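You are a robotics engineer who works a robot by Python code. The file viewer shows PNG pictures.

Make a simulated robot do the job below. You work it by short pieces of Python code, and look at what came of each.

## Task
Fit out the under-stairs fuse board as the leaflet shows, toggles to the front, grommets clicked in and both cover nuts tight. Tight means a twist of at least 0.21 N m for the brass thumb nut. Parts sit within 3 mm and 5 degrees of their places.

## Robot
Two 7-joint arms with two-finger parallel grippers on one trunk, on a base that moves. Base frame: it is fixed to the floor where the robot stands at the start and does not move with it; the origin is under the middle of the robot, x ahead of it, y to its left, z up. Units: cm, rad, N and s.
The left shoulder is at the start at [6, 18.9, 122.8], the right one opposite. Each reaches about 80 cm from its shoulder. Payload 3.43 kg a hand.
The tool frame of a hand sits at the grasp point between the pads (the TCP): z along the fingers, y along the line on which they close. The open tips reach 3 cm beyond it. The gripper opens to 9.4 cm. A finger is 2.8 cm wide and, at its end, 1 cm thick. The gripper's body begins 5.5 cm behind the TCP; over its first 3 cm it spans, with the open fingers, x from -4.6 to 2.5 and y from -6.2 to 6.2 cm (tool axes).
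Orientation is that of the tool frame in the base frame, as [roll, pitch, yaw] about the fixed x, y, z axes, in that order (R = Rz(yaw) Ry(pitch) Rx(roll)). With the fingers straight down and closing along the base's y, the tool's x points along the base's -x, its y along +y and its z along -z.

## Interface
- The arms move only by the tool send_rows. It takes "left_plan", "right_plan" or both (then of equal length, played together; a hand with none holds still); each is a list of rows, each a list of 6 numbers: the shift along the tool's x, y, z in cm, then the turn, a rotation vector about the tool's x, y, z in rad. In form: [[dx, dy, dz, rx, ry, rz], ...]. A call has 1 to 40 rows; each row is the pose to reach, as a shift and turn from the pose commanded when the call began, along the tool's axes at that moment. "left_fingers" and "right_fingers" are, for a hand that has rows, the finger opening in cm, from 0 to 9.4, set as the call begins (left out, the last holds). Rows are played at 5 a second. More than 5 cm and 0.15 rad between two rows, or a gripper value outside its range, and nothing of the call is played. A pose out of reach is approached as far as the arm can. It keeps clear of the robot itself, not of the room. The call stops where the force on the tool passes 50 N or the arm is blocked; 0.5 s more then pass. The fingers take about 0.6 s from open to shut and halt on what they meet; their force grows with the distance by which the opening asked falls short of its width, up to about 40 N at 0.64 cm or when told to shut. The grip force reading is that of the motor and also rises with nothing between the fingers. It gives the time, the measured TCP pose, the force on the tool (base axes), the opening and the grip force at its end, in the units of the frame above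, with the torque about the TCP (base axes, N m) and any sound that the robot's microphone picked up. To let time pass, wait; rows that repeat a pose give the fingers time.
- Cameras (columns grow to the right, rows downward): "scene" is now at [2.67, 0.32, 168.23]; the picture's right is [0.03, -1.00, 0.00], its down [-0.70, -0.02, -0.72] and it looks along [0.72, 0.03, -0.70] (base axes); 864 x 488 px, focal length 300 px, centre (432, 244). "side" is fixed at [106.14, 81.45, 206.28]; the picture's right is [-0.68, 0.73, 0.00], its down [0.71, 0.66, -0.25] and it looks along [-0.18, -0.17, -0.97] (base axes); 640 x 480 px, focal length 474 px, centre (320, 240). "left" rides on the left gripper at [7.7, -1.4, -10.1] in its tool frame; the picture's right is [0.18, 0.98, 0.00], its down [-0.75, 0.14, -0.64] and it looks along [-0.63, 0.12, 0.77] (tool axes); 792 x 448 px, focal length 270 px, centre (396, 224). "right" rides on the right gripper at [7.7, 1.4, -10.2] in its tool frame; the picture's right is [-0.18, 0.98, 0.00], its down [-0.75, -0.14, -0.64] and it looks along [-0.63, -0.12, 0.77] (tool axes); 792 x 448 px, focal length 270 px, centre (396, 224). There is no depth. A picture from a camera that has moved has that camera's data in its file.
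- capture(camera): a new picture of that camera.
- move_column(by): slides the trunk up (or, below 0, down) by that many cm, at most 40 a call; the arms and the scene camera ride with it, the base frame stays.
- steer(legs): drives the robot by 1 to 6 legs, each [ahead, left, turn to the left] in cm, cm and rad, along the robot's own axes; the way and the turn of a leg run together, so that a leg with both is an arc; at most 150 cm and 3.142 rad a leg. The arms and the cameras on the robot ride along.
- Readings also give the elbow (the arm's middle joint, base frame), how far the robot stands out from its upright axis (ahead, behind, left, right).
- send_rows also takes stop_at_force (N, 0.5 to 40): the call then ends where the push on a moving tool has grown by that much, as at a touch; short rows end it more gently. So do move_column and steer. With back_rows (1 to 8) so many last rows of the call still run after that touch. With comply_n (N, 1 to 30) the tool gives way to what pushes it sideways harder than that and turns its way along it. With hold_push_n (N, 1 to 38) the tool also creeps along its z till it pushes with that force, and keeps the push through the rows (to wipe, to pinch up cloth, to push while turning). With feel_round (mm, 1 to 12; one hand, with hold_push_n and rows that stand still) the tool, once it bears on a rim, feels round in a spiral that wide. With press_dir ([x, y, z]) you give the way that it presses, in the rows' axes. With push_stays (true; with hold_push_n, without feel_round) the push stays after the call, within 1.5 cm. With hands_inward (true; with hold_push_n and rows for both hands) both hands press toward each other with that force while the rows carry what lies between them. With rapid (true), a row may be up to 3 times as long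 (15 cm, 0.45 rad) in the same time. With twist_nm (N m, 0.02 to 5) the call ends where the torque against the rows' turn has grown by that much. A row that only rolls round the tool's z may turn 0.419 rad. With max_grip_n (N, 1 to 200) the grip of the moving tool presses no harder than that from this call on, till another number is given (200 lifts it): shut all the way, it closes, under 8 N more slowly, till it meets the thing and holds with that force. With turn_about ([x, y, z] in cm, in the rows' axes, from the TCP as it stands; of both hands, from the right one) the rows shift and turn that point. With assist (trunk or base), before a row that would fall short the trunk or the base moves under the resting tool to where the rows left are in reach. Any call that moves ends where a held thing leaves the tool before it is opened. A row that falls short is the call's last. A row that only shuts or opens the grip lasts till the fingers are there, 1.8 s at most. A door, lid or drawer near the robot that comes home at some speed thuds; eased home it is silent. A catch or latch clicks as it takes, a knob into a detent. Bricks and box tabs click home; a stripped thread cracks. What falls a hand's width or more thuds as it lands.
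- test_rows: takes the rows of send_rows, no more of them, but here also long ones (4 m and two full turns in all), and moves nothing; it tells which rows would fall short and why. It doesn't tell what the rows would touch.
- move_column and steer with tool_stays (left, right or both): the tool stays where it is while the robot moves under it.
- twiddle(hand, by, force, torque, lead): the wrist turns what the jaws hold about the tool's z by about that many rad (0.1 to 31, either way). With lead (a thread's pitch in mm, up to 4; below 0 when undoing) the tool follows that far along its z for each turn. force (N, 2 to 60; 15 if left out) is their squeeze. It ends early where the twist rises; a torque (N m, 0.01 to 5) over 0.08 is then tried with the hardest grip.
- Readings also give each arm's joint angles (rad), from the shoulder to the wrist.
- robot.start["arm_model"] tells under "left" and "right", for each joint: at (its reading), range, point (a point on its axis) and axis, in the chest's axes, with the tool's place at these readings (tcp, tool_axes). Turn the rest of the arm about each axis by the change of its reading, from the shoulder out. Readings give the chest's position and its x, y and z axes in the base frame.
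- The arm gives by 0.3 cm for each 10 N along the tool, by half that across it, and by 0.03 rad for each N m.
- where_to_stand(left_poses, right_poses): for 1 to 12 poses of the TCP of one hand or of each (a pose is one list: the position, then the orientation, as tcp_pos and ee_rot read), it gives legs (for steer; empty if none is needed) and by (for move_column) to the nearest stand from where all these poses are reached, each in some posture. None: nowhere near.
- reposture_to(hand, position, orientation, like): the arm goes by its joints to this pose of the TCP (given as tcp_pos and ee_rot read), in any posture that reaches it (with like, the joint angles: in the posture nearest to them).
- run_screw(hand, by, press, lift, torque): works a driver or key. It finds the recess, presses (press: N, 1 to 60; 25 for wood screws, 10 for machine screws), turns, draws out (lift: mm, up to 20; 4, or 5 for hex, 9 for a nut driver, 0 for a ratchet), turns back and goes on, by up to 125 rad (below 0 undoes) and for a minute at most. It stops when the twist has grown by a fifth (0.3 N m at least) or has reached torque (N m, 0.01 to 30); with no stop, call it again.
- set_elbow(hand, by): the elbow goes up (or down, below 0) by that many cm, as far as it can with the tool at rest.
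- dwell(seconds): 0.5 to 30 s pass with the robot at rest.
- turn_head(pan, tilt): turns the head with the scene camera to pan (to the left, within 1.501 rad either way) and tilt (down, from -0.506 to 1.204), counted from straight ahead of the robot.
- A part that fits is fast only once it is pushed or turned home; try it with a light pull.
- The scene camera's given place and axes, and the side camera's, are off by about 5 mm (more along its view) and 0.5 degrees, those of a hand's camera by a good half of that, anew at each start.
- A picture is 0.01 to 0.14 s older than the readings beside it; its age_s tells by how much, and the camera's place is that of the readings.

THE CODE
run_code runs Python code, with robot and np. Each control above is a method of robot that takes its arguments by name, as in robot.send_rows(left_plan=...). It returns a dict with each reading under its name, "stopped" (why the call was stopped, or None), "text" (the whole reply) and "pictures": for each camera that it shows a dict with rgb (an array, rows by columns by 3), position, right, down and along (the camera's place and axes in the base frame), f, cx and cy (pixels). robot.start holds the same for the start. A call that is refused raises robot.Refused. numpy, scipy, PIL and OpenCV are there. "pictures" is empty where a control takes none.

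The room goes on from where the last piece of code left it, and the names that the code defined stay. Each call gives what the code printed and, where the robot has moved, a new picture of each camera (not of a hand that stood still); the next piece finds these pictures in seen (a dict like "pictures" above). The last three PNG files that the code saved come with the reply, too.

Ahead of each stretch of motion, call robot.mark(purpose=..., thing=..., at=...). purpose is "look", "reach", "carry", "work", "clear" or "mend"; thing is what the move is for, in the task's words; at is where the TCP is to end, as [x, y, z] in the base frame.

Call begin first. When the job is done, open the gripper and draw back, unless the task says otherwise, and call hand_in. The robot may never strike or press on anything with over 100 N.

Request:
begin()

```text
The code runs in /workdir/runs/start0.
time: 0.0
left_tcp_pos: [43.58, 20.0, 101.71]
left_ee_rot: [3.141, 0.0, -3.141]
left_contact_force: [-0.8, 0.4, -0.1]
left_wrist_torque: [-0.02, 0.01, 0.01]
left_width: 9.4
left_finger_force: 0.1
left_joint angles: [0.03, 0.483, 0.38, 1.789, 0.0, 0.487, -0.03]
left_elbow: [27.46, 19.68, 144.82]
right_tcp_pos: [31.27, -15.67, 105.43]
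right_ee_rot: [-3.141, -0.002, -3.141]
right_contact_force: [0.1, -0.1, 0.0]
right_wrist_torque: [-0.01, 0.0, 0.01]
right_width: 9.38
right_finger_force: 0.0
right_joint angles: [-0.127, -0.04, 0.668, 2.107, 0.0, 0.405, 0.127]
right_elbow: [17.32, -17.41, 149.59]
trunk travel left (down, up): [-80.0, 19.0]
robot x, y, heading: [-0.15, 0.02, -0.002]
stands out: [48.2, 23.0, 26.2, 26.2]
chest position: [0.12, -0.09, 122.73]
chest axes: [[1.0, 0.0, -0.0013], [0.0, 1.0, -0.0001], [0.0013, 0.0001, 1.0]]
head pan, tilt: [0.035, 0.771]
at 0 s; pictures: scene, right, left, side
```

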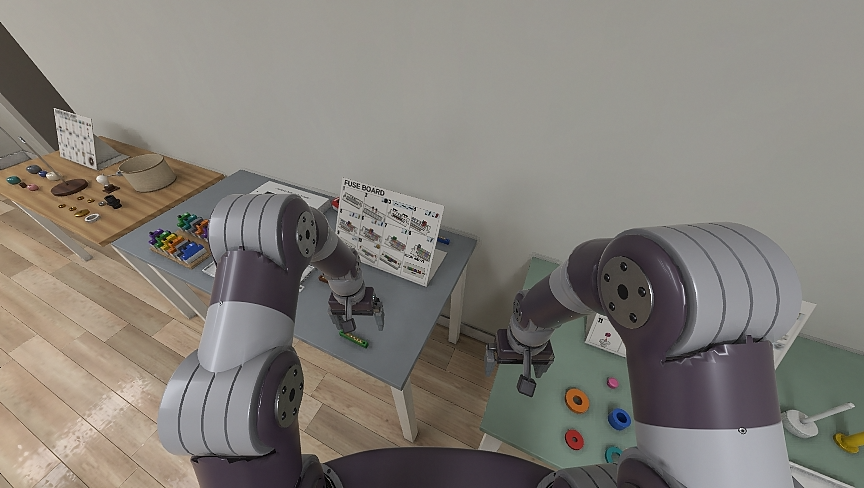

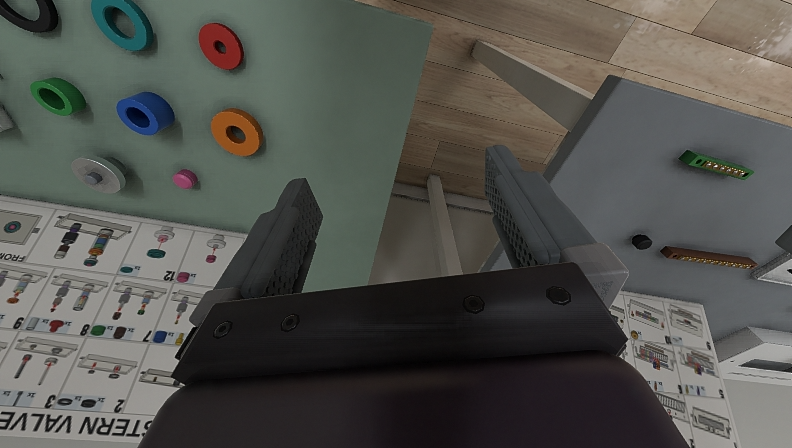

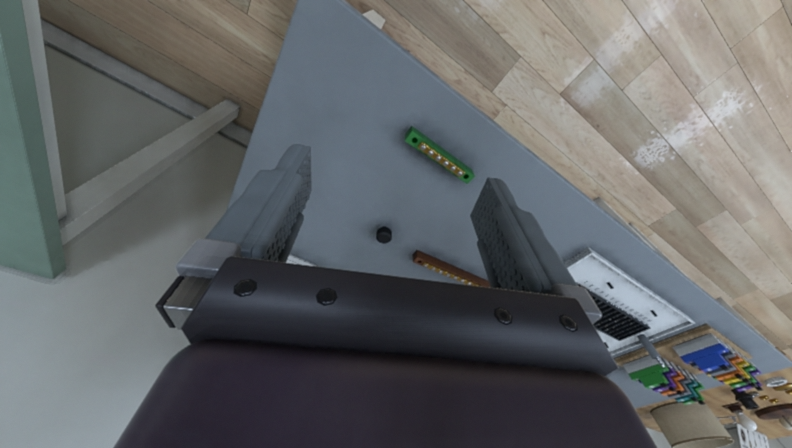

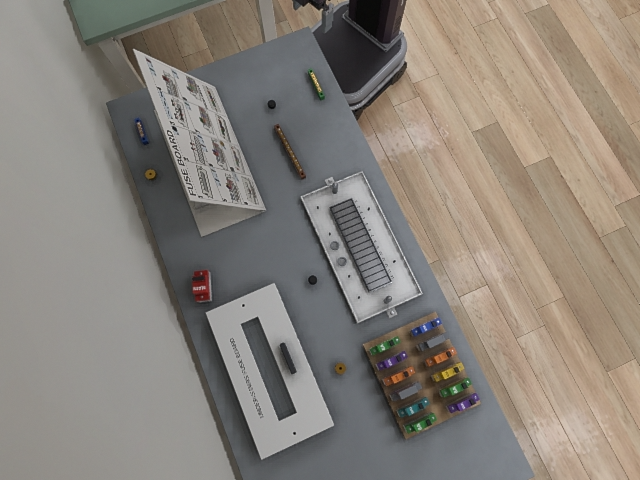

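```python
from PIL import Image
import numpy as np, cv2
S=robot.start
print(S.keys())
P=S['pictures']
for k,v in P.items():
    print(k,{a:(b if a!='rgb' else b.shape) for a,b in v.items()})
def crop(p,box,s,name):
    im=Image.fromarray(p['rgb'] if isinstance(p,dict) else p).crop(box)
    im=im.resize((int(im.width*s),int(im.height*s)),Image.LANCZOS); im.save(name)
crop(P['scene'],(320,165,470,300),7,'a.png')
crop(P['side'],(90,20,500,470),2.6,'b.png')
print(S['arm_model'])
```

```text
dict_keys(['stopped', 'text', 'time', 'left_tcp_pos', 'left_ee_rot', 'left_contact_force', 'left_wrist_torque', 'left_width', 'left_finger_force', 'left_joint angles', 'left_elbow', 'right_tcp_pos', 'right_ee_rot', 'right_contact_force', 'right_wrist_torque', 'right_width', 'right_finger_force', 'right_joint angles', 'right_elbow', 'trunk travel left (down, up)', 'robot x, y, heading', 'stands out', 'chest position', 'chest axes', 'head pan, tilt', 'pictures', 'arm_model'])
scene {'position': array([  2.67,   0.32, 168.23]), 'right': array([ 3.490e-02, -9.994e-01,  1.000e-04]), 'down': array([-0.6971, -0.0244, -0.7166]), 'along': array([ 0.7161,  0.025 , -0.6975]), 'f': 300.5, 'cx': 432.0, 'cy': 244.0, 'age_s': 0.04, 'rgb': (488, 864, 3)}
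right {'position': array([ 23.45, -14.26, 115.55]), 'right': array([ 1.835e-01,  9.830e-01, -8.000e-04]), 'down': array([ 0.7544, -0.1403,  0.6412]), 'along': array([ 0.6302, -0.1183, -0.7673]), 'f': 270.1, 'cx': 396.0, 'cy': 224.0, 'age_s': 0.028, 'rgb': (448, 792, 3)}
left {'position': array([ 35.67,  18.53, 111.95]), 'right': array([-1.825e-01,  9.832e-01,  2.000e-04]), 'down': array([0.7545, 0.1399, 0.6413]), 'along': array([ 0.6304,  0.1171, -0.7673]), 'f': 270.1, 'cx': 396.0, 'cy': 224.0, 'age_s': 0.035, 'rgb': (448, 792, 3)}
side {'position': array([106.14,  81.45, 206.28]), 'right': array([-0.6847,  0.7288,  0.    ]), 'down': array([ 0.7061,  0.6634, -0.2476]), 'along': array([-0.1805, -0.1696, -0.9689]), 'f': 473.7, 'cx': 320.0, 'cy': 240.0, 'age_s': 0.062, 'rgb': (480, 640, 3)}
{'left': {'at': [0.02967, 0.48433, 0.38118, 1.78949, -0.00017, 0.48642, -0.02967], 'range': [[-2.25147, 2.25147], [-0.31416, 2.70526], [-0.45379, 1.65806], [0.03491, 2.56563], [-2.86234, 2.86234], [-2.00713, 0.95993], [-3.00197, 3.00197]], 'point': [[5.85, 18.87, -9.95], [5.84, 18.87, 0.05], [13.21, 19.09, 14.11], [27.52, 19.51, 21.78], [34.64, 19.72, 15.76], [43.26, 19.98, -0.48], [43.27, 19.98, -7.48]], 'axis': [[-0.0013, -0.0001, 1.0], [-0.0296, 0.9996, 0.0001], [-0.0296, 0.9996, 0.0001], [-0.0296, 0.9996, 0.0001], [-0.4687, -0.014, 0.8833], [-0.0296, 0.9996, 0.0001], [-0.0016, -0.0002, 1.0]], 'slides': [False, False, False, False, False, False, False], 'tcp': [43.3, 19.98, -20.98], 'tool_axes': [[-1.0, 0.0, -0.0016], [0.0, 1.0, 0.0002], [0.0016, 0.0002, -1.0]]}, 'right': {'at': [-0.12654, -0.03979, 0.66916, 2.10731, -0.00017, 0.40439, 0.12689], 'range': [[-2.25147, 2.25147], [-0.31416, 2.70526], [-0.45379, 1.65806], [0.03491, 2.56563], [-2.86234, 2.86234], [-2.00713, 0.95993], [-3.00197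, 3.00197]], 'point': [[5.85, -18.9, -9.95], [5.84, -18.9, 0.05], [5.19, -18.98, 15.91], [17.22, -17.45, 26.72], [23.78, -16.61, 20.14], [30.99, -15.7, 3.24], [31.0, -15.7, -3.76]], 'axis': [[0.0013, 0.0001, -1.0], [-0.1263, 0.992, -0.0001], [-0.1263, 0.992, -0.0001], [-0.1263, 0.992, -0.0001], [0.392, 0.0498, -0.9186], [-0.1265, 0.992, -0.0002], [0.0019, 0.0001, -1.0]], 'slides': [False, False, False, False, False, False, False], 'tcp': [31.03, -15.69, -17.26], 'tool_axes': [[-1.0, 0.0, -0.0019], [0.0, 1.0, 0.0001], [0.0019, 0.0001, -1.0]]}}
at 0 s; pictures: a.png, b.png
```

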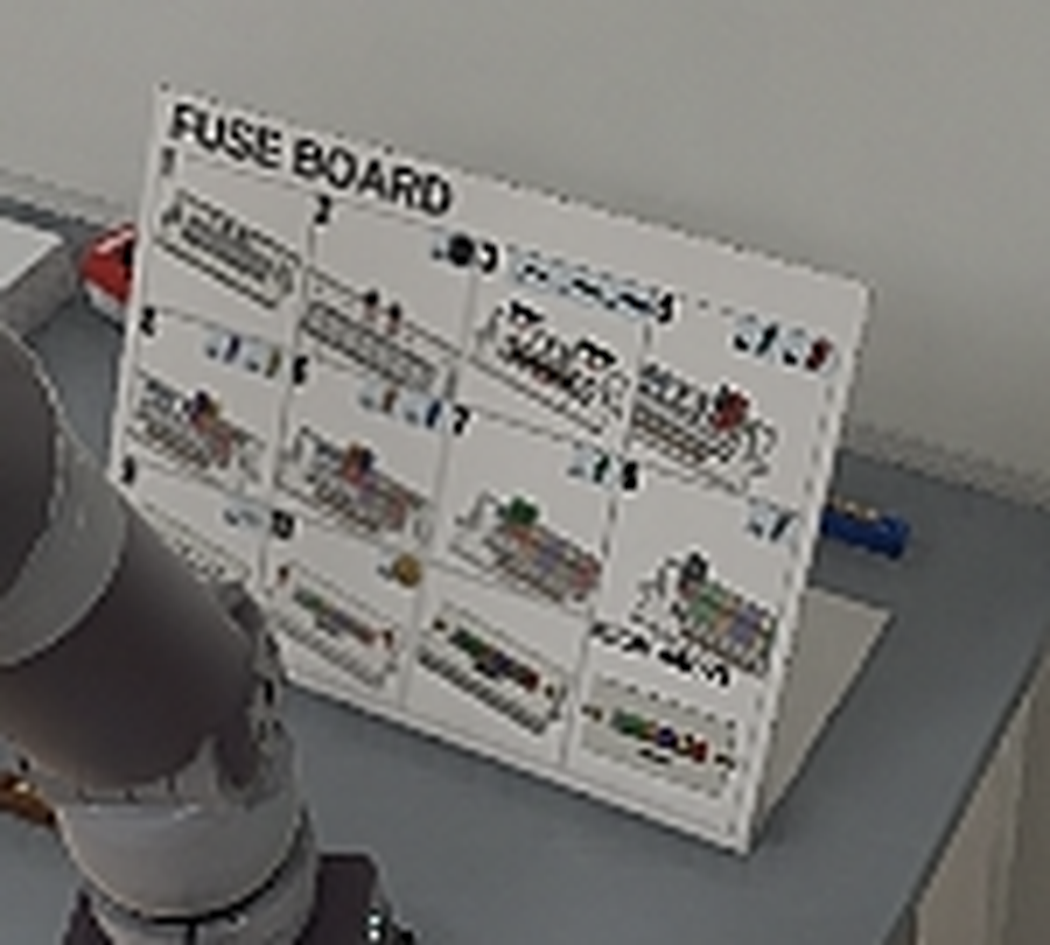

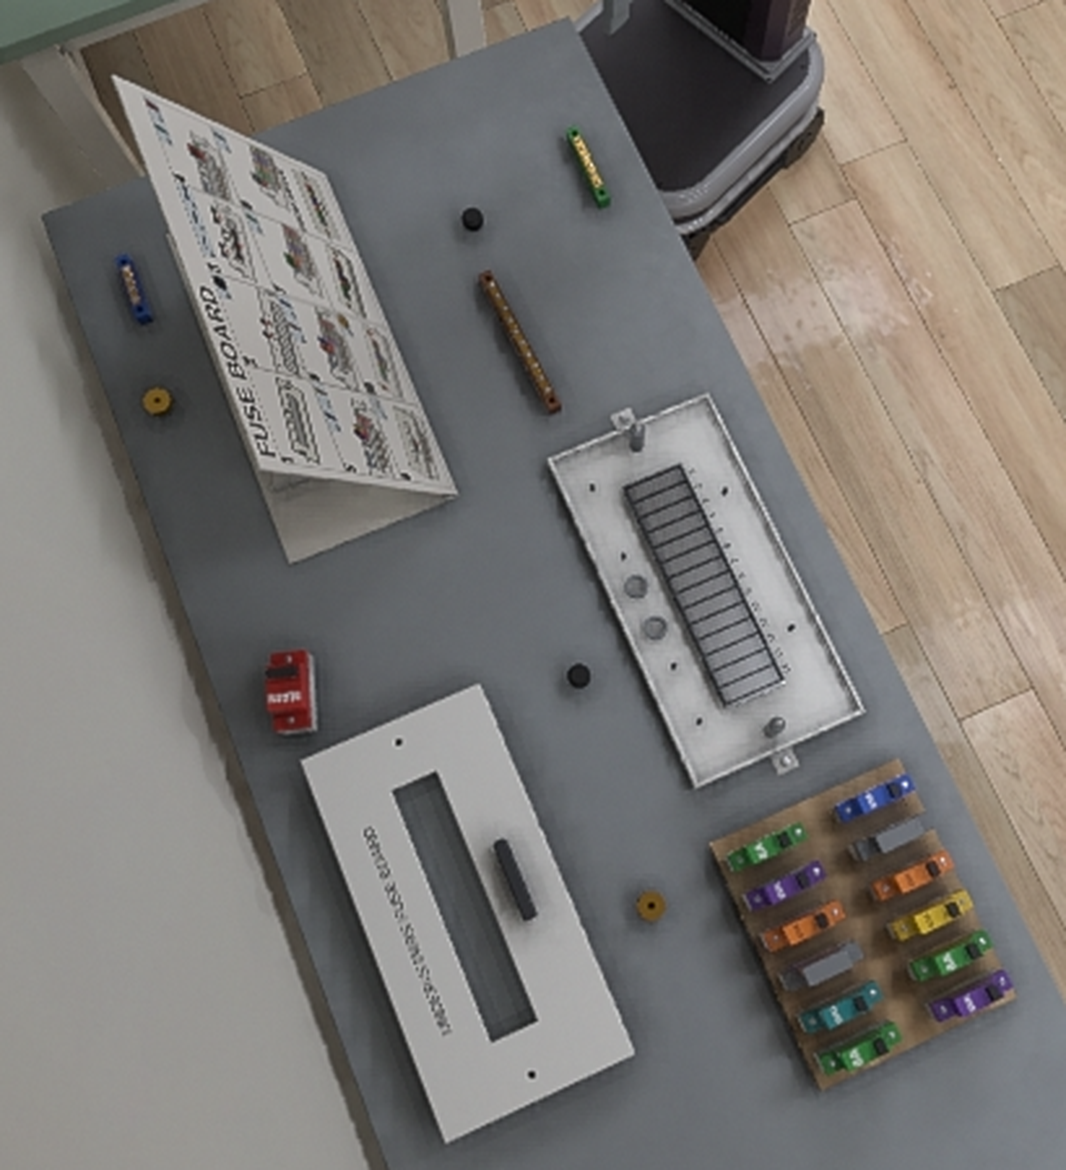

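```python
from scipy.spatial.transform import Rotation as Rot
def ray(p,u,v):
    d=np.array(p['along'])+np.array(p['right'])*(u-p['cx'])/p['f']+np.array(p['down'])*(v-p['cy'])/p['f']
    return np.array(p['position'],float),d/np.linalg.norm(d)
def onz(p,u,v,z):
    o,d=ray(p,u,v); return o+d*(z-o[2])/d[2]
def tri(*obs):
    A=np.zeros((3,3));b=np.zeros(3)
    R=[ray(*o) for o in obs]
    for o,d in R:
        M=np.eye(3)-np.outer(d,d);A+=M;b+=M@o
    x=np.linalg.solve(A,b)
    return x,[round(float(np.linalg.norm(np.cross(x-o,d))),2) for o,d in R]
def proj(p,X):
    X=np.asarray(X,float)-p['position']
    z=X@p['along']
    return np.stack([p['cx']+p['f']*(X@p['right'])/z,p['cy']+p['f']*(X@p['down'])/z],-1)
np.set_printoptions(precision=2,suppress=True,linewidth=150)
print('grommet',tri((P['side'],271.5,104),(P['left'],384,234),(P['right'],641,241)))
print('green',tri((P['side'],316,84),(P['left'],439,154),(P['right'],716,165),(P['scene'],353.5,339)))
print('corner',tri((P['side'],309,27),(P['right'],610,75),(P['scene'],402,389)))
print('corner2',tri((P['side'],106,102),(P['scene'],477,238)))
```

```text
grommet (array([62.73, 21.42, 81.78]), [0.22, 0.3, 0.14])
green (array([48.81, 26.22, 81.48]), [0.21, 0.11, 0.26, 0.49])
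corner (array([34.87,  9.75, 79.32]), [0.1, 0.25, 0.24])
corner2 (array([ 95.56, -15.14,  81.62]), [0.33, 0.33])
at 0 s; pictures: none, as the robot has not moved
```

```python
ZT=80.5
sd=P['side']
def b2s(x,y): return 90+x/2.6,20+y/2.6
pts={'tabFR':(570,17,0),'tabBR':(43,215,0),'tabF2':(1066,1015,0),'tabB2':(385,1168,0),
'leafFR':(335,180,0),'leafFL':(457,493,0),'leafBL':(292,562,0),
'blue':(133,290,1),'nut1':(158,401,1),'nut2':(651,906,1),'gr1':(472,219,1.5),'gr2':(578,676,1.5),'green':(587,166,1),'brown':(519,341,1),
'main':(290,692,4),'b1':(708,394,2),'b2':(549,459,2),'b3':(695,787,2),'b4':(863,712,2),
'c1':(479,684,4),'c2':(301,762,4),'c3':(446,1142,4),'c4':(634,1053,4),
't1':(900,760,0.5),'t2':(711,844,.5),'t3':(822,1089,.5),'t4':(1015,1000,.5)}
W={}
for k,(x,y,h) in pts.items():
    W[k]=onz(sd,*b2s(x,y),ZT+h); print(k,W[k])
d=W['tabF2']-W['tabFR'];print(np.arctan2(d[1],d[0]))
d=W['tabB2']-W['tabBR'];print(np.arctan2(d[1],d[0]))
d=W['b4']-W['b1'];print(np.arctan2(d[1],d[0]),np.linalg.norm(d))
d=W['b3']-W['b2'];print(np.arctan2(d[1],d[0]),np.linalg.norm(d))
```

```text
tabFR [35.26 10.28 80.5 ]
tabBR [ 95.4  -15.33  80.5 ]
tabF2 [ 83.94 122.58  80.5 ]
tabB2 [138.44  84.38  80.5 ]
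leafFR [69.54  5.65 80.5 ]
leafFL [86.69 42.44 80.5 ]
leafBL [104.04  35.13  80.5 ]
blue [94.7  -0.17 81.5 ]
nut1 [101.61  11.74  81.5 ]
nut2 [103.91  86.47  81.5 ]
gr1 [62.84 21.34 82.  ]
gr2 [92.36 65.7  82.  ]
green [48.88 25.93 81.5 ]
brown [69.75 35.35 81.5 ]
main [113.44  46.23  84.5 ]
b1 [60.55 54.87 82.5 ]
b2 [77.62 47.51 82.5 ]
b3 [92.54 81.89 82.5 ]
b4 [75.41 89.22 82.5 ]
c1 [99.98 59.38 84.5 ]
c2 [117.45  52.07  84.5 ]
c3 [132.08  86.79  84.5 ]
c4 [114.74  94.11  84.5 ]
t1 [76.2  95.19 81.  ]
t2 [95.45 86.81 81.  ]
t3 [105.13 109.64  81.  ]
t4 [ 86.31 117.99  81.  ]
1.161748467510184
1.1632736805301025
1.1625843963170388 37.431612004589134
1.1611610006270128 37.48523362124501
at 0 s; pictures: none, as the robot has not moved
```

```python
TH=1.162-np.pi/2
O=np.array([35.26,10.28,0]);U=np.array([np.cos(TH),np.sin(TH),0]);V=np.array([-np.sin(TH),np.cos(TH),0]);Z=np.array([0,0,1.])
RT=np.stack([U,V,Z],1)
def T(X): return (np.asarray(X,float)-O)@RT
def B(x): return O+np.asarray(x,float)@RT.T
for k in W: print(k,T(W[k]))
a=tri((sd,133.5,49),(P['scene'],444.3,205.7));print(T(a[0]),a[1])
a=tri((sd,189.5,201),(P['scene'],342.5,177.5));print(T(a[0]),a[1])
a=tri((sd,*b2s(335,180)),(P['scene'],427,286.6));print(T(a[0]),a[1])
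print('robot',T([0,0,0]))
print('green table',T(onz(sd,86,43,78)),T(onz(P['scene'],480,430,78)),T(onz(P['scene'],533,257,78)))
a=tri((P['right'],433,25),(P['scene'],480,430));print(T(a[0]),a[1])
crop(sd,(270,0,440,130),6,'a.png')
def Rdown(yaw=0,tilt=0,side=0):
    # yaw in table frame; tilt>0: fingers lean forward
    R0=np.diag([-1.,1,-1])
    return RT@Rot.from_euler('z',yaw).as_matrix()@Rot.from_euler('y',-tilt).as_matrix()@Rot.from_euler('x',side).as_matrix()@R0
def pose(xt,R): return list(map(float,B(xt)))+list(map(float,Rot.from_matrix(R).as_euler('xyz')))
for name,x in [('blue',[58.7,14,82]),('nut',[60.3,27.7,82]),('main',[57.4,64,85])]:
  for tilt in (0,0.3,0.6):
    for h in ('left','right'):
        try:
            r=robot.where_to_stand(**{h+'_poses':[pose(x,Rdown(0,tilt))]})
            print(name,tilt,h,r['text'])
        except Exception as e: print(name,tilt,h,e)
```

```text
tabFR [ 0.  -0.  80.5]
tabBR [65.36  0.4  80.5 ]
tabF2 [  0.03 122.4   80.5 ]
tabB2 [ 65.22 109.01  80.5 ]
leafFR [33.29  9.38 80.5 ]
leafFL [34.4  49.95 80.5 ]
leafBL [53.24 50.15 80.5 ]
blue [58.69 14.04 81.5 ]
nut1 [60.3  27.72 81.5 ]
nut2 [32.71 97.2  81.5 ]
gr1 [20.91 21.11 82.  ]
gr2 [30.36 73.55 82.  ]
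green [ 6.28 19.77 81.5 ]
brown [21.68 36.72 81.5 ]
main [57.45 64.06 84.5 ]
b1 [ 5.48 50.97 82.5 ]
b2 [24.07 51.   82.5 ]
b3 [24.1  88.48 82.5 ]
b4 [ 5.46 88.4  82.5 ]
c1 [39.87 70.78 84.5 ]
c2 [58.81 71.01 84.5 ]
c3 [ 58.43 108.69  84.5 ]
c4 [ 39.61 108.52  84.5 ]
t1 [ 3.81 94.18 81.  ]
t2 [24.81 94.15 81.  ]
t3 [ 24.62 118.95  81.  ]
t4 [  4.03 119.13  81.  ]
[ 49.06   8.96 107.25] [0.04, 0.04]
[ 49.31  50.85 107.03] [0.38, 0.38]
[33.8   8.92 80.57] [0.66, 0.66]
robot [-28.27 -23.45   0.  ]
green table [ 65.71 -24.02  78.  ] [ -0.18 -23.84  78.  ] [ 68.71 -23.2   78.  ]
[ -0.08 -23.3   78.72] [0.6, 0.6]
blue 0 left legs: None
by: None
blue 0 right legs: [[52.5, 45.0, 0.0]]
by: -10.0
blue 0.3 left legs: [[37.5, 45.0, 0.0], [0.0, 0.0, -1.571]]
by: -20.0
blue 0.3 right legs: [[45.0, 45.0, 0.0]]
by: -10.0
blue 0.6 left legs: [[15.0, 7.5, 0.0], [0.0, 0.0, -1.047]]
by: -20.0
blue 0.6 right legs: [[45.0, 45.0, 0.0]]
by: 0.0
nut 0 left legs: [[52.5, 37.5, 0.0], [0.0, 0.0, -0.524]]
by: -10.0
nut 0 right legs: [[52.5, 45.0, 0.0]]
by: -10.0
nut 0.3 left legs: [[52.5, 37.5, 0.0], [0.0, 0.0, -0.524]]
by: -10.0
nut 0.3 right legs: [[52.5, 45.0, 0.0]]
by: 0.0
nut 0.6 left legs: [[52.5, 37.5, 0.0], [0.0, 0.0, -0.524]]
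by: -10.0
nut 0.6 right legs: [[45.0, 45.0, 0.0]]
by: 0.0
main 0 left legs: [[52.5, 37.5, 0.0], [0.0, 0.0, -0.524]]
by: -10.0
main 0 right legs: [[60.0, 67.5, 0.0]]
by: -10.0
main 0.3 left legs: [[52.5, 37.5, 0.0], [0.0, 0.0, -0.262]]
by: -10.0
main 0.3 right legs: [[60.0, 67.5, 0.0]]
by: 0.0
main 0.6 left legs: [[52.5, 45.0, 0.0]]
by: -10.0
main 0.6 right legs: [[52.5, 60.0, 0.0]]
by: -10.0
at 0 s; pictures: scene, side, a.png
```

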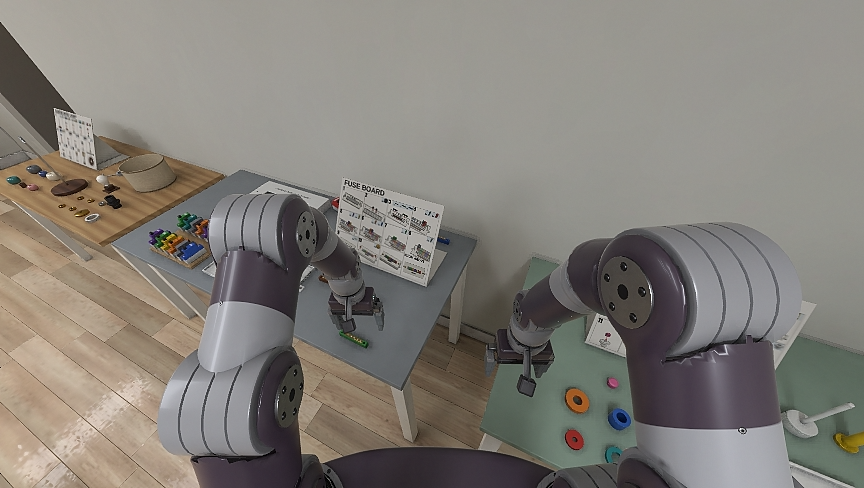

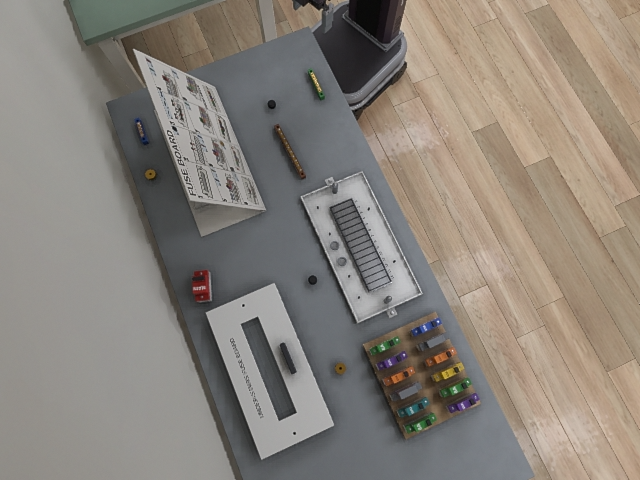

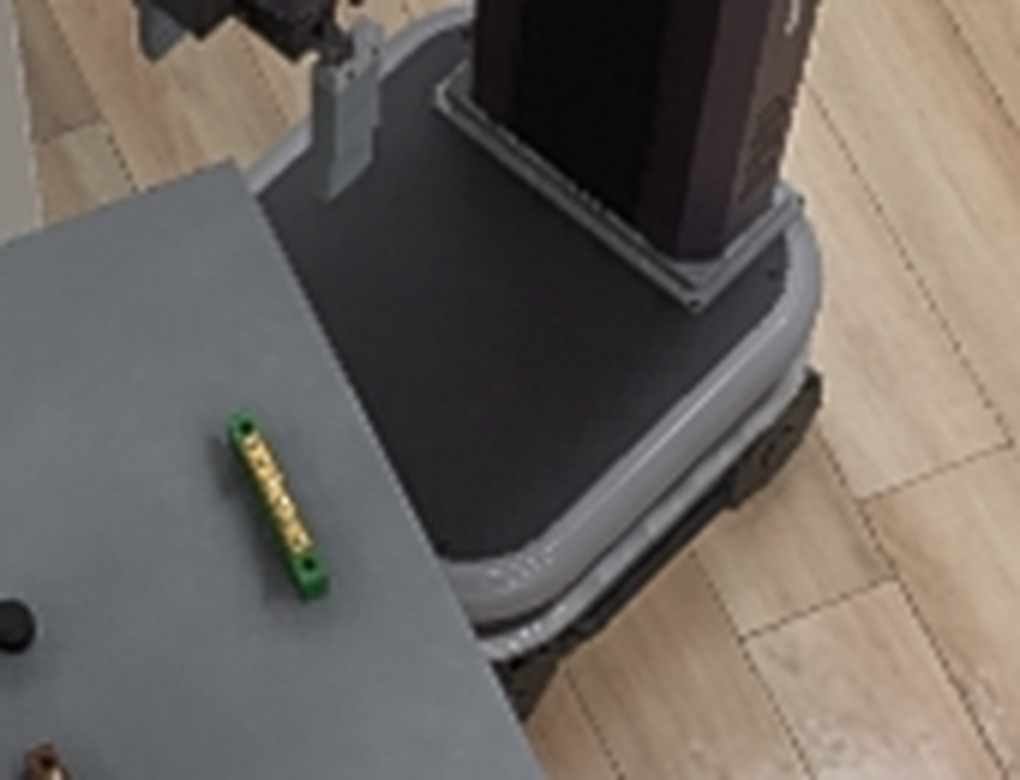

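```python
for z in (20,25,30,35):
    print(z,onz(sd,386.2,50.8,z),onz(sd,342.8,16.2,z),onz(sd,270+802/6,200/6,z),'base corner',onz(sd,270+510/6,610/6,z),onz(sd,270+820/6,290/6,z))
sc=P['scene']
for z in (112,118,122,128): print(z,onz(sc,432,448,z),onz(sc,325,462,z),onz(sc,553,468,z))
# table legs
print(T(onz(sc,411,440,0)),T(onz(sc,453,343,0)),T(onz(sc,190,317,0)), T(onz(sc,113,243,80.5)),T(onz(sc,240,171,80.5)))
crop(sc,(100,160,500,460),2.5,'a.png')
```

```text
20 [-13.38  10.21  20.  ] [-13.48 -16.5   20.  ] [-25.74   9.98  20.  ] base corner [15.29 17.15 20.  ] [-20.69  16.12  20.  ]
25 [-10.17  12.12  25.  ] [-10.27 -13.87  25.  ] [-22.2  11.9  25. ] base corner [17.73 18.88 25.  ] [-17.29  17.87  25.  ]
30 [-6.96 14.04 30.  ] [ -7.06 -11.24  30.  ] [-18.66  13.81  30.  ] base corner [20.16 20.6  30.  ] [-13.88  19.62  30.  ]
35 [-3.76 15.95 35.  ] [-3.85 -8.61 35.  ] [-15.12  15.73  35.  ] base corner [22.6  22.33 35.  ] [-10.48  21.38  35.  ]
112 [ 14.2    0.72 112.  ] [ 11.81  17.09 112.  ] [ 12.28 -17.74 112.  ]
118 [ 12.97   0.68 118.  ] [ 10.84  15.3  118.  ] [ 11.26 -15.81 118.  ]
122 [ 12.15   0.65 122.  ] [ 10.19  14.11 122.  ] [ 10.57 -14.53 122.  ]
128 [ 10.92   0.61 128.  ] [  9.21  12.32 128.  ] [  9.55 -12.6  128.  ]
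[3.84 3.23 0.  ] [58.68  4.18  0.  ] [  2.7  163.61   0.  ] [ -1.52 137.84  80.5 ] [ 62.19 138.36  80.5 ]
at 0 s; pictures: a.png
```

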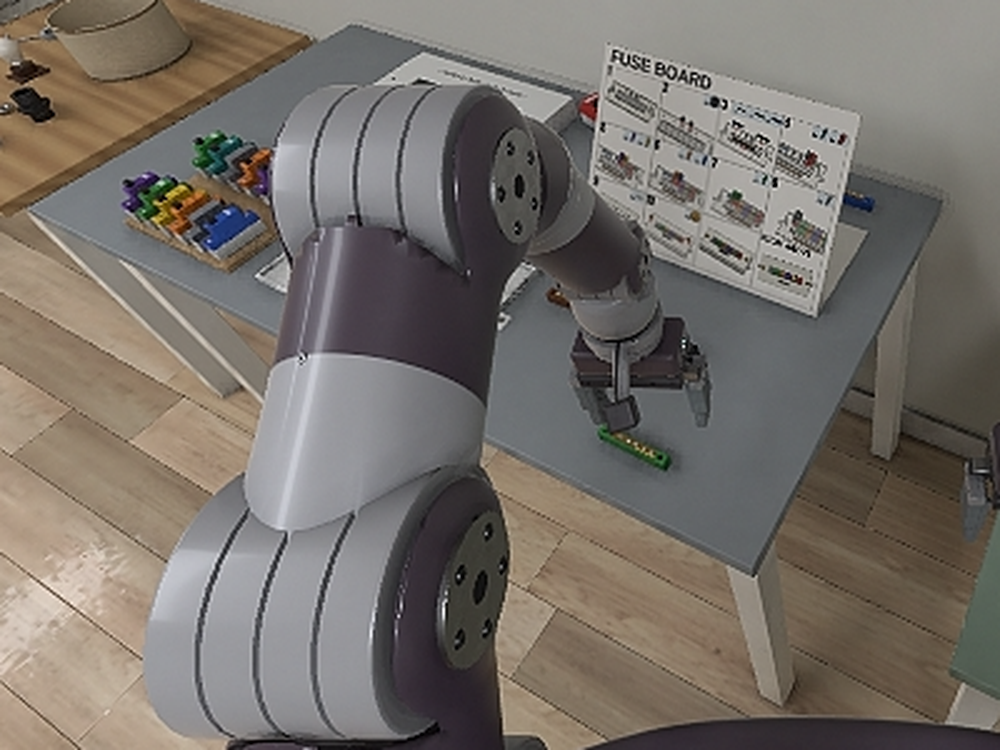

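```python
LAST=dict(S)
def upd(r):
    global LAST
    LAST={**LAST,**r}; return r
def base_T():
    x,y,h=LAST['robot x, y, heading']; t=T([x,y,0]); return np.array([t[0],t[1],h-TH])
def legs_to(wps):
    c=base_T(); L=[]
    for w in wps:
        w=np.array(w,float); th=w[2]-c[2]; d=w[:2]-c[:2]
        a=c[2]+th/2; Rm=np.array([[np.cos(a),np.sin(a)],[-np.sin(a),np.cos(a)]])
        k=1 if abs(th)<1e-6 else (th/2)/np.sin(th/2)
        q=Rm@d*k; L.append([float(q[0]),float(q[1]),float(th)]); c=w
    return L
def tcp(h):
    return T(LAST[h+'_tcp_pos']), RT.T@Rot.from_euler('xyz',LAST[h+'_ee_rot']).as_matrix()
def mark(purpose,thing,at): robot.mark(purpose=purpose,thing=thing,at=[float(a) for a in B(at)])
L=legs_to([(-32,25,0),(-18,53,0)]);print(L)
mark('reach','grommet',[13.4,37.3,105.4])
r=upd(robot.steer(legs=L));print(r['text']);print(base_T(),tcp('left'),tcp('right'))
```

```text
[[6.326227352517732, 48.54911109855187, -0.40679632679489663], [14.0, 28.0, 0.0]]
time: 4.7
left_tcp_pos: [87.2, 67.32, 101.68]
left_ee_rot: [3.139, -0.004, 2.736]
left_contact_force: [-0.3, -0.4, 0.0]
left_wrist_torque: [-0.02, 0.0, 0.01]
left_width: 9.4
left_finger_force: 0.0
left_joint angles: [0.03, 0.483, 0.38, 1.791, 0.0, 0.487, -0.031]
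left_elbow: [72.45, 73.38, 144.55]
right_tcp_pos: [61.9, 39.38, 105.38]
right_ee_rot: [3.139, 0.0, 2.737]
right_contact_force: [0.3, -0.6, -0.4]
right_wrist_torque: [-0.03, -0.02, 0.0]
right_width: 9.38
right_finger_force: 0.0
right_joint angles: [-0.127, -0.042, 0.668, 2.108, -0.002, 0.407, 0.129]
right_elbow: [48.62, 43.09, 149.43]
trunk travel left (down, up): [-80.0, 19.0]
robot x, y, heading: [39.33, 66.11, -0.402]
stands out: [48.0, 25.2, 26.0, 26.4]
chest position: [39.52, 65.99, 122.78]
chest axes: [[0.9195, -0.393, -0.0004], [0.393, 0.9195, 0.0019], [-0.0004, -0.0019, 1.0]]
head pan, tilt: [0.035, 0.77]
[-18.46  52.85   0.01] (array([ 24.99,  72.99, 101.68]), array([[-1., -0., -0.],
       [-0.,  1.,  0.],
       [ 0.,  0., -1.]])) (array([ 12.88,  37.29, 105.38]), array([[-1., -0., -0.],
       [-0.,  1.,  0.],
       [ 0.,  0., -1.]]))
at 5 s; pictures: scene, right, left, side
```

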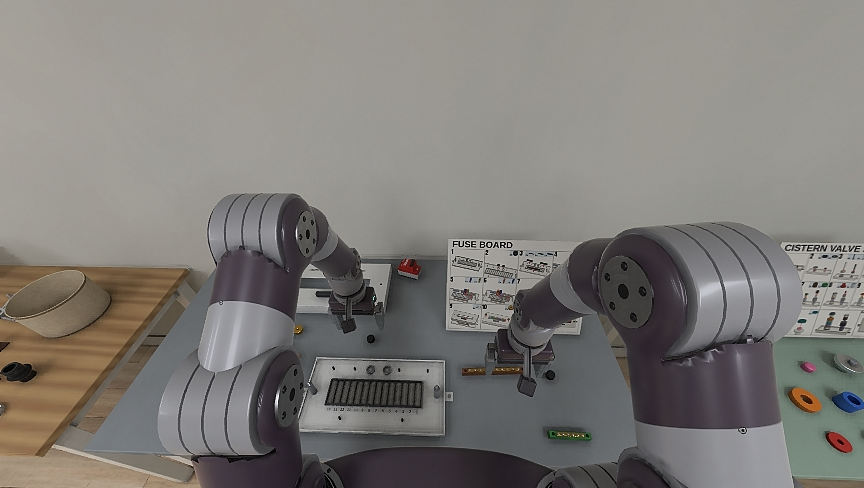

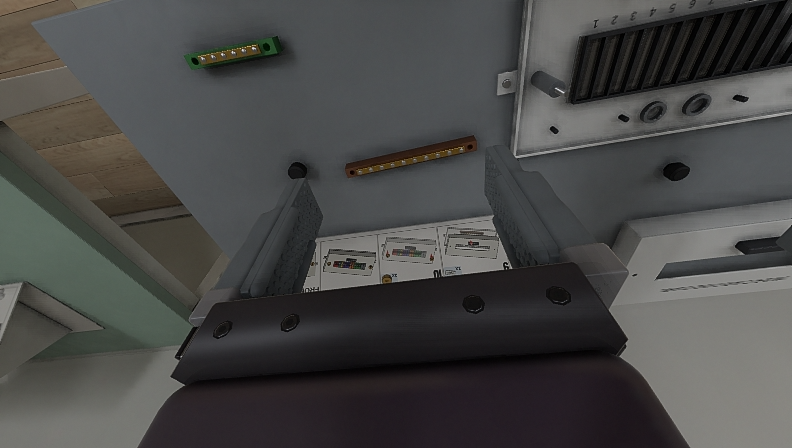

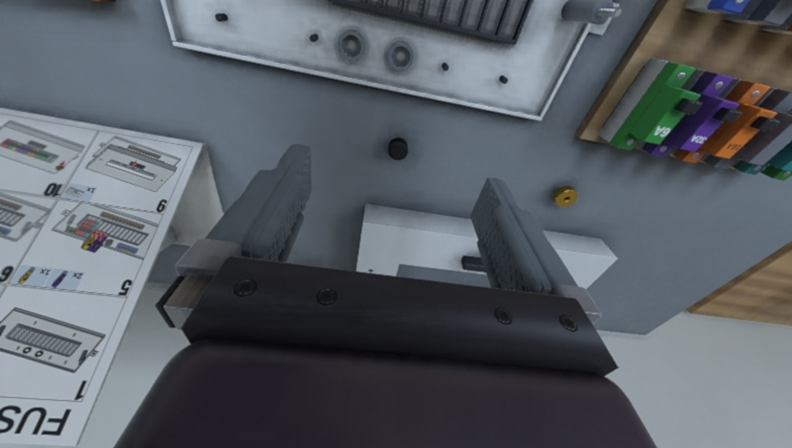

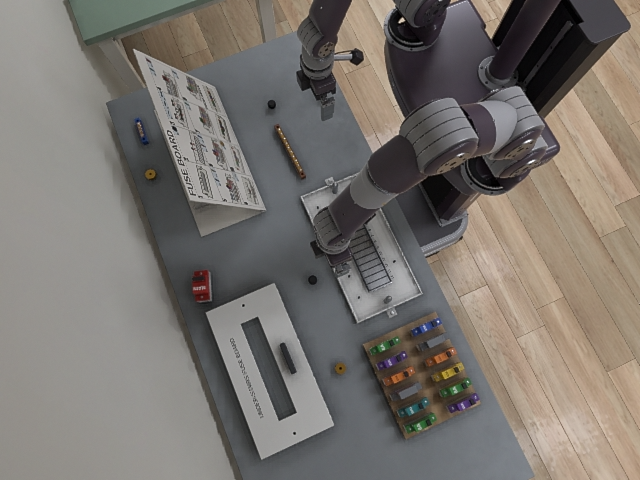

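```python
P1=dict(seen)
def warp(p,o,ex,ey,w,h,s,interp=cv2.INTER_CUBIC):
    # o, ex, ey in table frame; w,h cm; s px/cm
    xs=(np.arange(int(w*s))+.5)/s; ys=(np.arange(int(h*s))+.5)/s
    X=np.asarray(o,float)[None,None]+xs[None,:,None]*np.asarray(ex,float)+ys[:,None,None]*np.asarray(ey,float)
    uv=proj(p,B(X)).astype(np.float32)-0.5
    dep=(B(X)-p['position'])@p['along']; uv[dep<=0]=-10
    return cv2.remap(p['rgb'],uv[...,0],uv[...,1],interp)
def leaf(p,s=30,box=(0,0,43,32)):
    ey=np.array([-15.5,0,-26.6]);ey/=np.linalg.norm(ey)
    o=np.array([49.1,51.5,107.2])+box[0]*np.array([0,-1,0])+box[1]*ey
    return warp(p,o,[0,-1,0],ey,box[2]-box[0],box[3]-box[1],s)
def top(p,u0,u1,v0,v1,z,s=30,grid=0,gain=1.0):
    im=warp(p,[u1,v1,z],[0,-1,0],[-1,0,0],v1-v0,u1-u0,s)
    im=np.clip(im.astype(float)*gain,0,255).astype(np.uint8).copy()
    if grid:
        ov=im.copy()
        for v in np.arange(np.ceil(v0/grid)*grid,v1,grid):
            x=int(round((v1-v)*s)); cv2.line(ov,(x,0),(x,im.shape[0]),(255,255,0),1); cv2.putText(im,'%g'%round(v,2),(x+2,12),0,0.4,(255,0,0),1)
        for u in np.arange(np.ceil(u0/grid)*grid,u1,grid):
            y=int(round((u1-u)*s)); cv2.line(ov,(0,y),(im.shape[1],y),(255,255,0),1); cv2.putText(im,'%g'%round(u,2),(0,y-2),0,0.4,(255,0,0),1)
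        im=cv2.addWeighted(im,0.75,ov,0.25,0)
    return im
def sv(a,n): Image.fromarray(a).save(n)
sv(leaf(P1['left'],40,(0,0,22,32)),'a.png');sv(leaf(P1['right'],40,(0,18,43,32)),'b.png');sv(leaf(P1['scene'],30),'c.png')
```

```text
at 5 s; pictures: a.png, b.png, c.png
```

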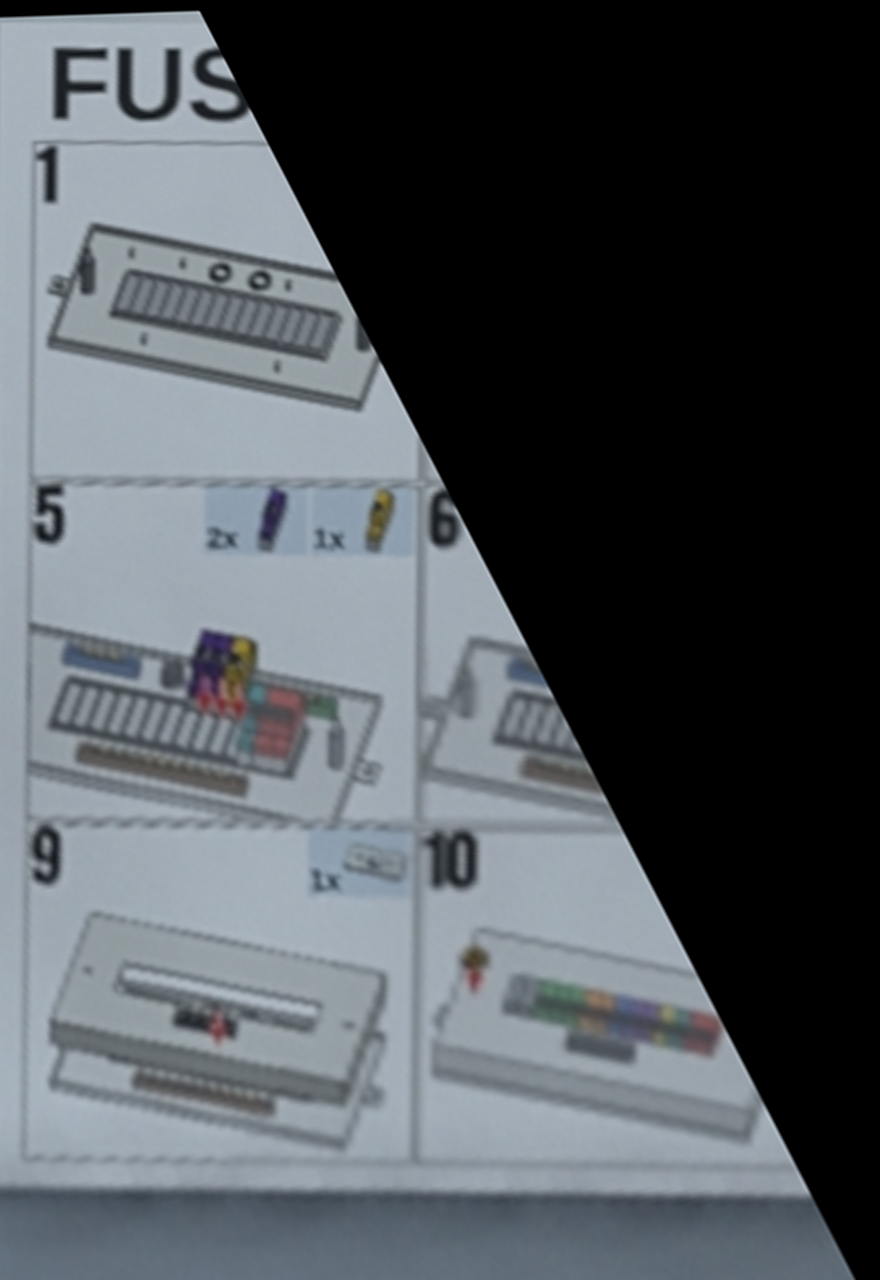

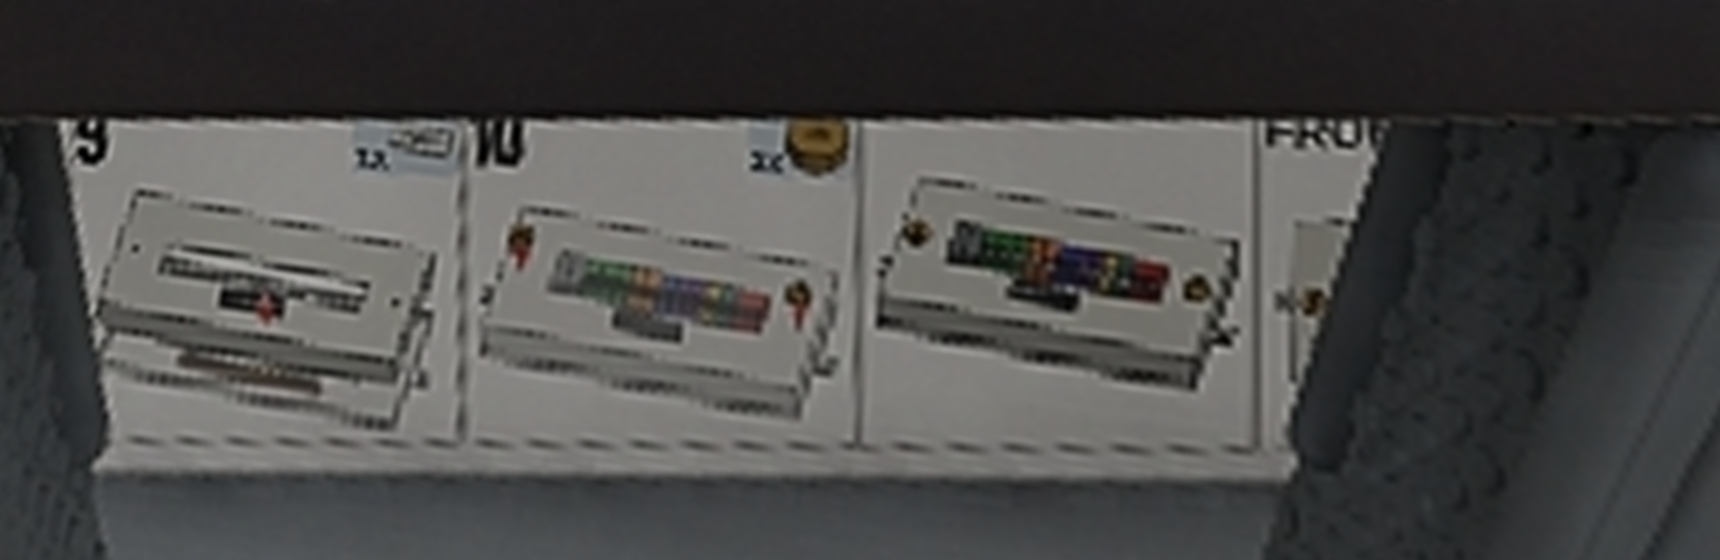

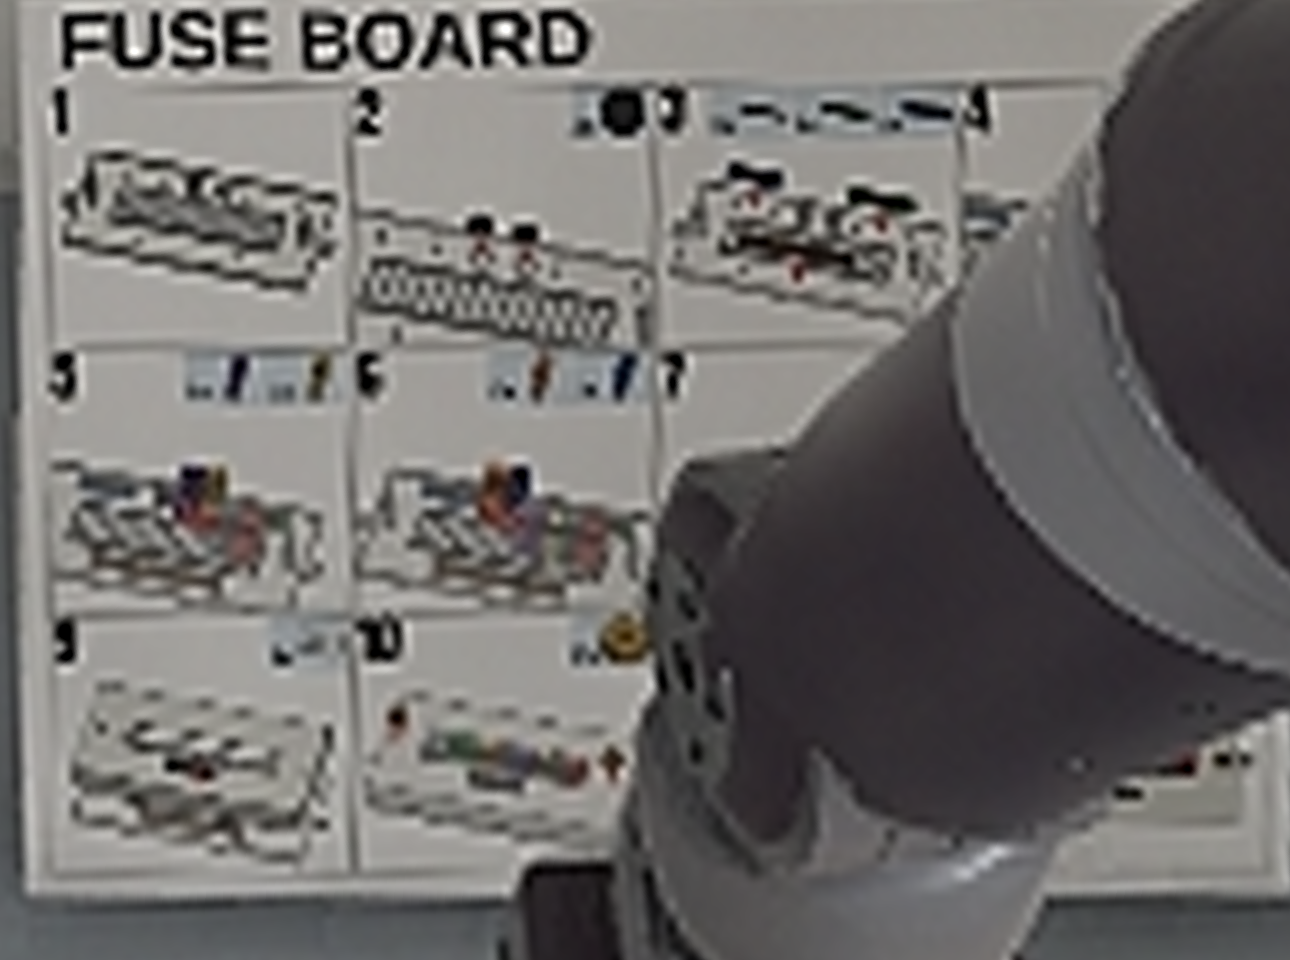

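```python
crop(P1['left'],(290,0,470,180),6,'a.png');crop(P1['right'],(500,0,792,200),4.5,'b.png');crop(P1['left'],(540,0,792,230),5,'c.png')
for nm,obs in {'gr2':[(P1['left'],398.5,146),(P1['right'],677,170.5),(P1['side'],312.5,280),(P1['scene'],370.5,338)],
 'gr1':[(P1['right'],297,169.5),(P['left'],384,233),(P['right'],641,241),(P1['side'],271.5,104),(P1['scene'],550,375)]}.items():
    x,e=tri(*obs);print(nm,T(x),e)
```

```text
gr2 [30.24 73.98 81.87] [0.37, 0.17, 0.43, 0.19]
gr1 [20.8  21.19 81.65] [0.4, 0.28, 0.08, 0.31, 0.27]
at 5 s; pictures: a.png, b.png, c.png
```

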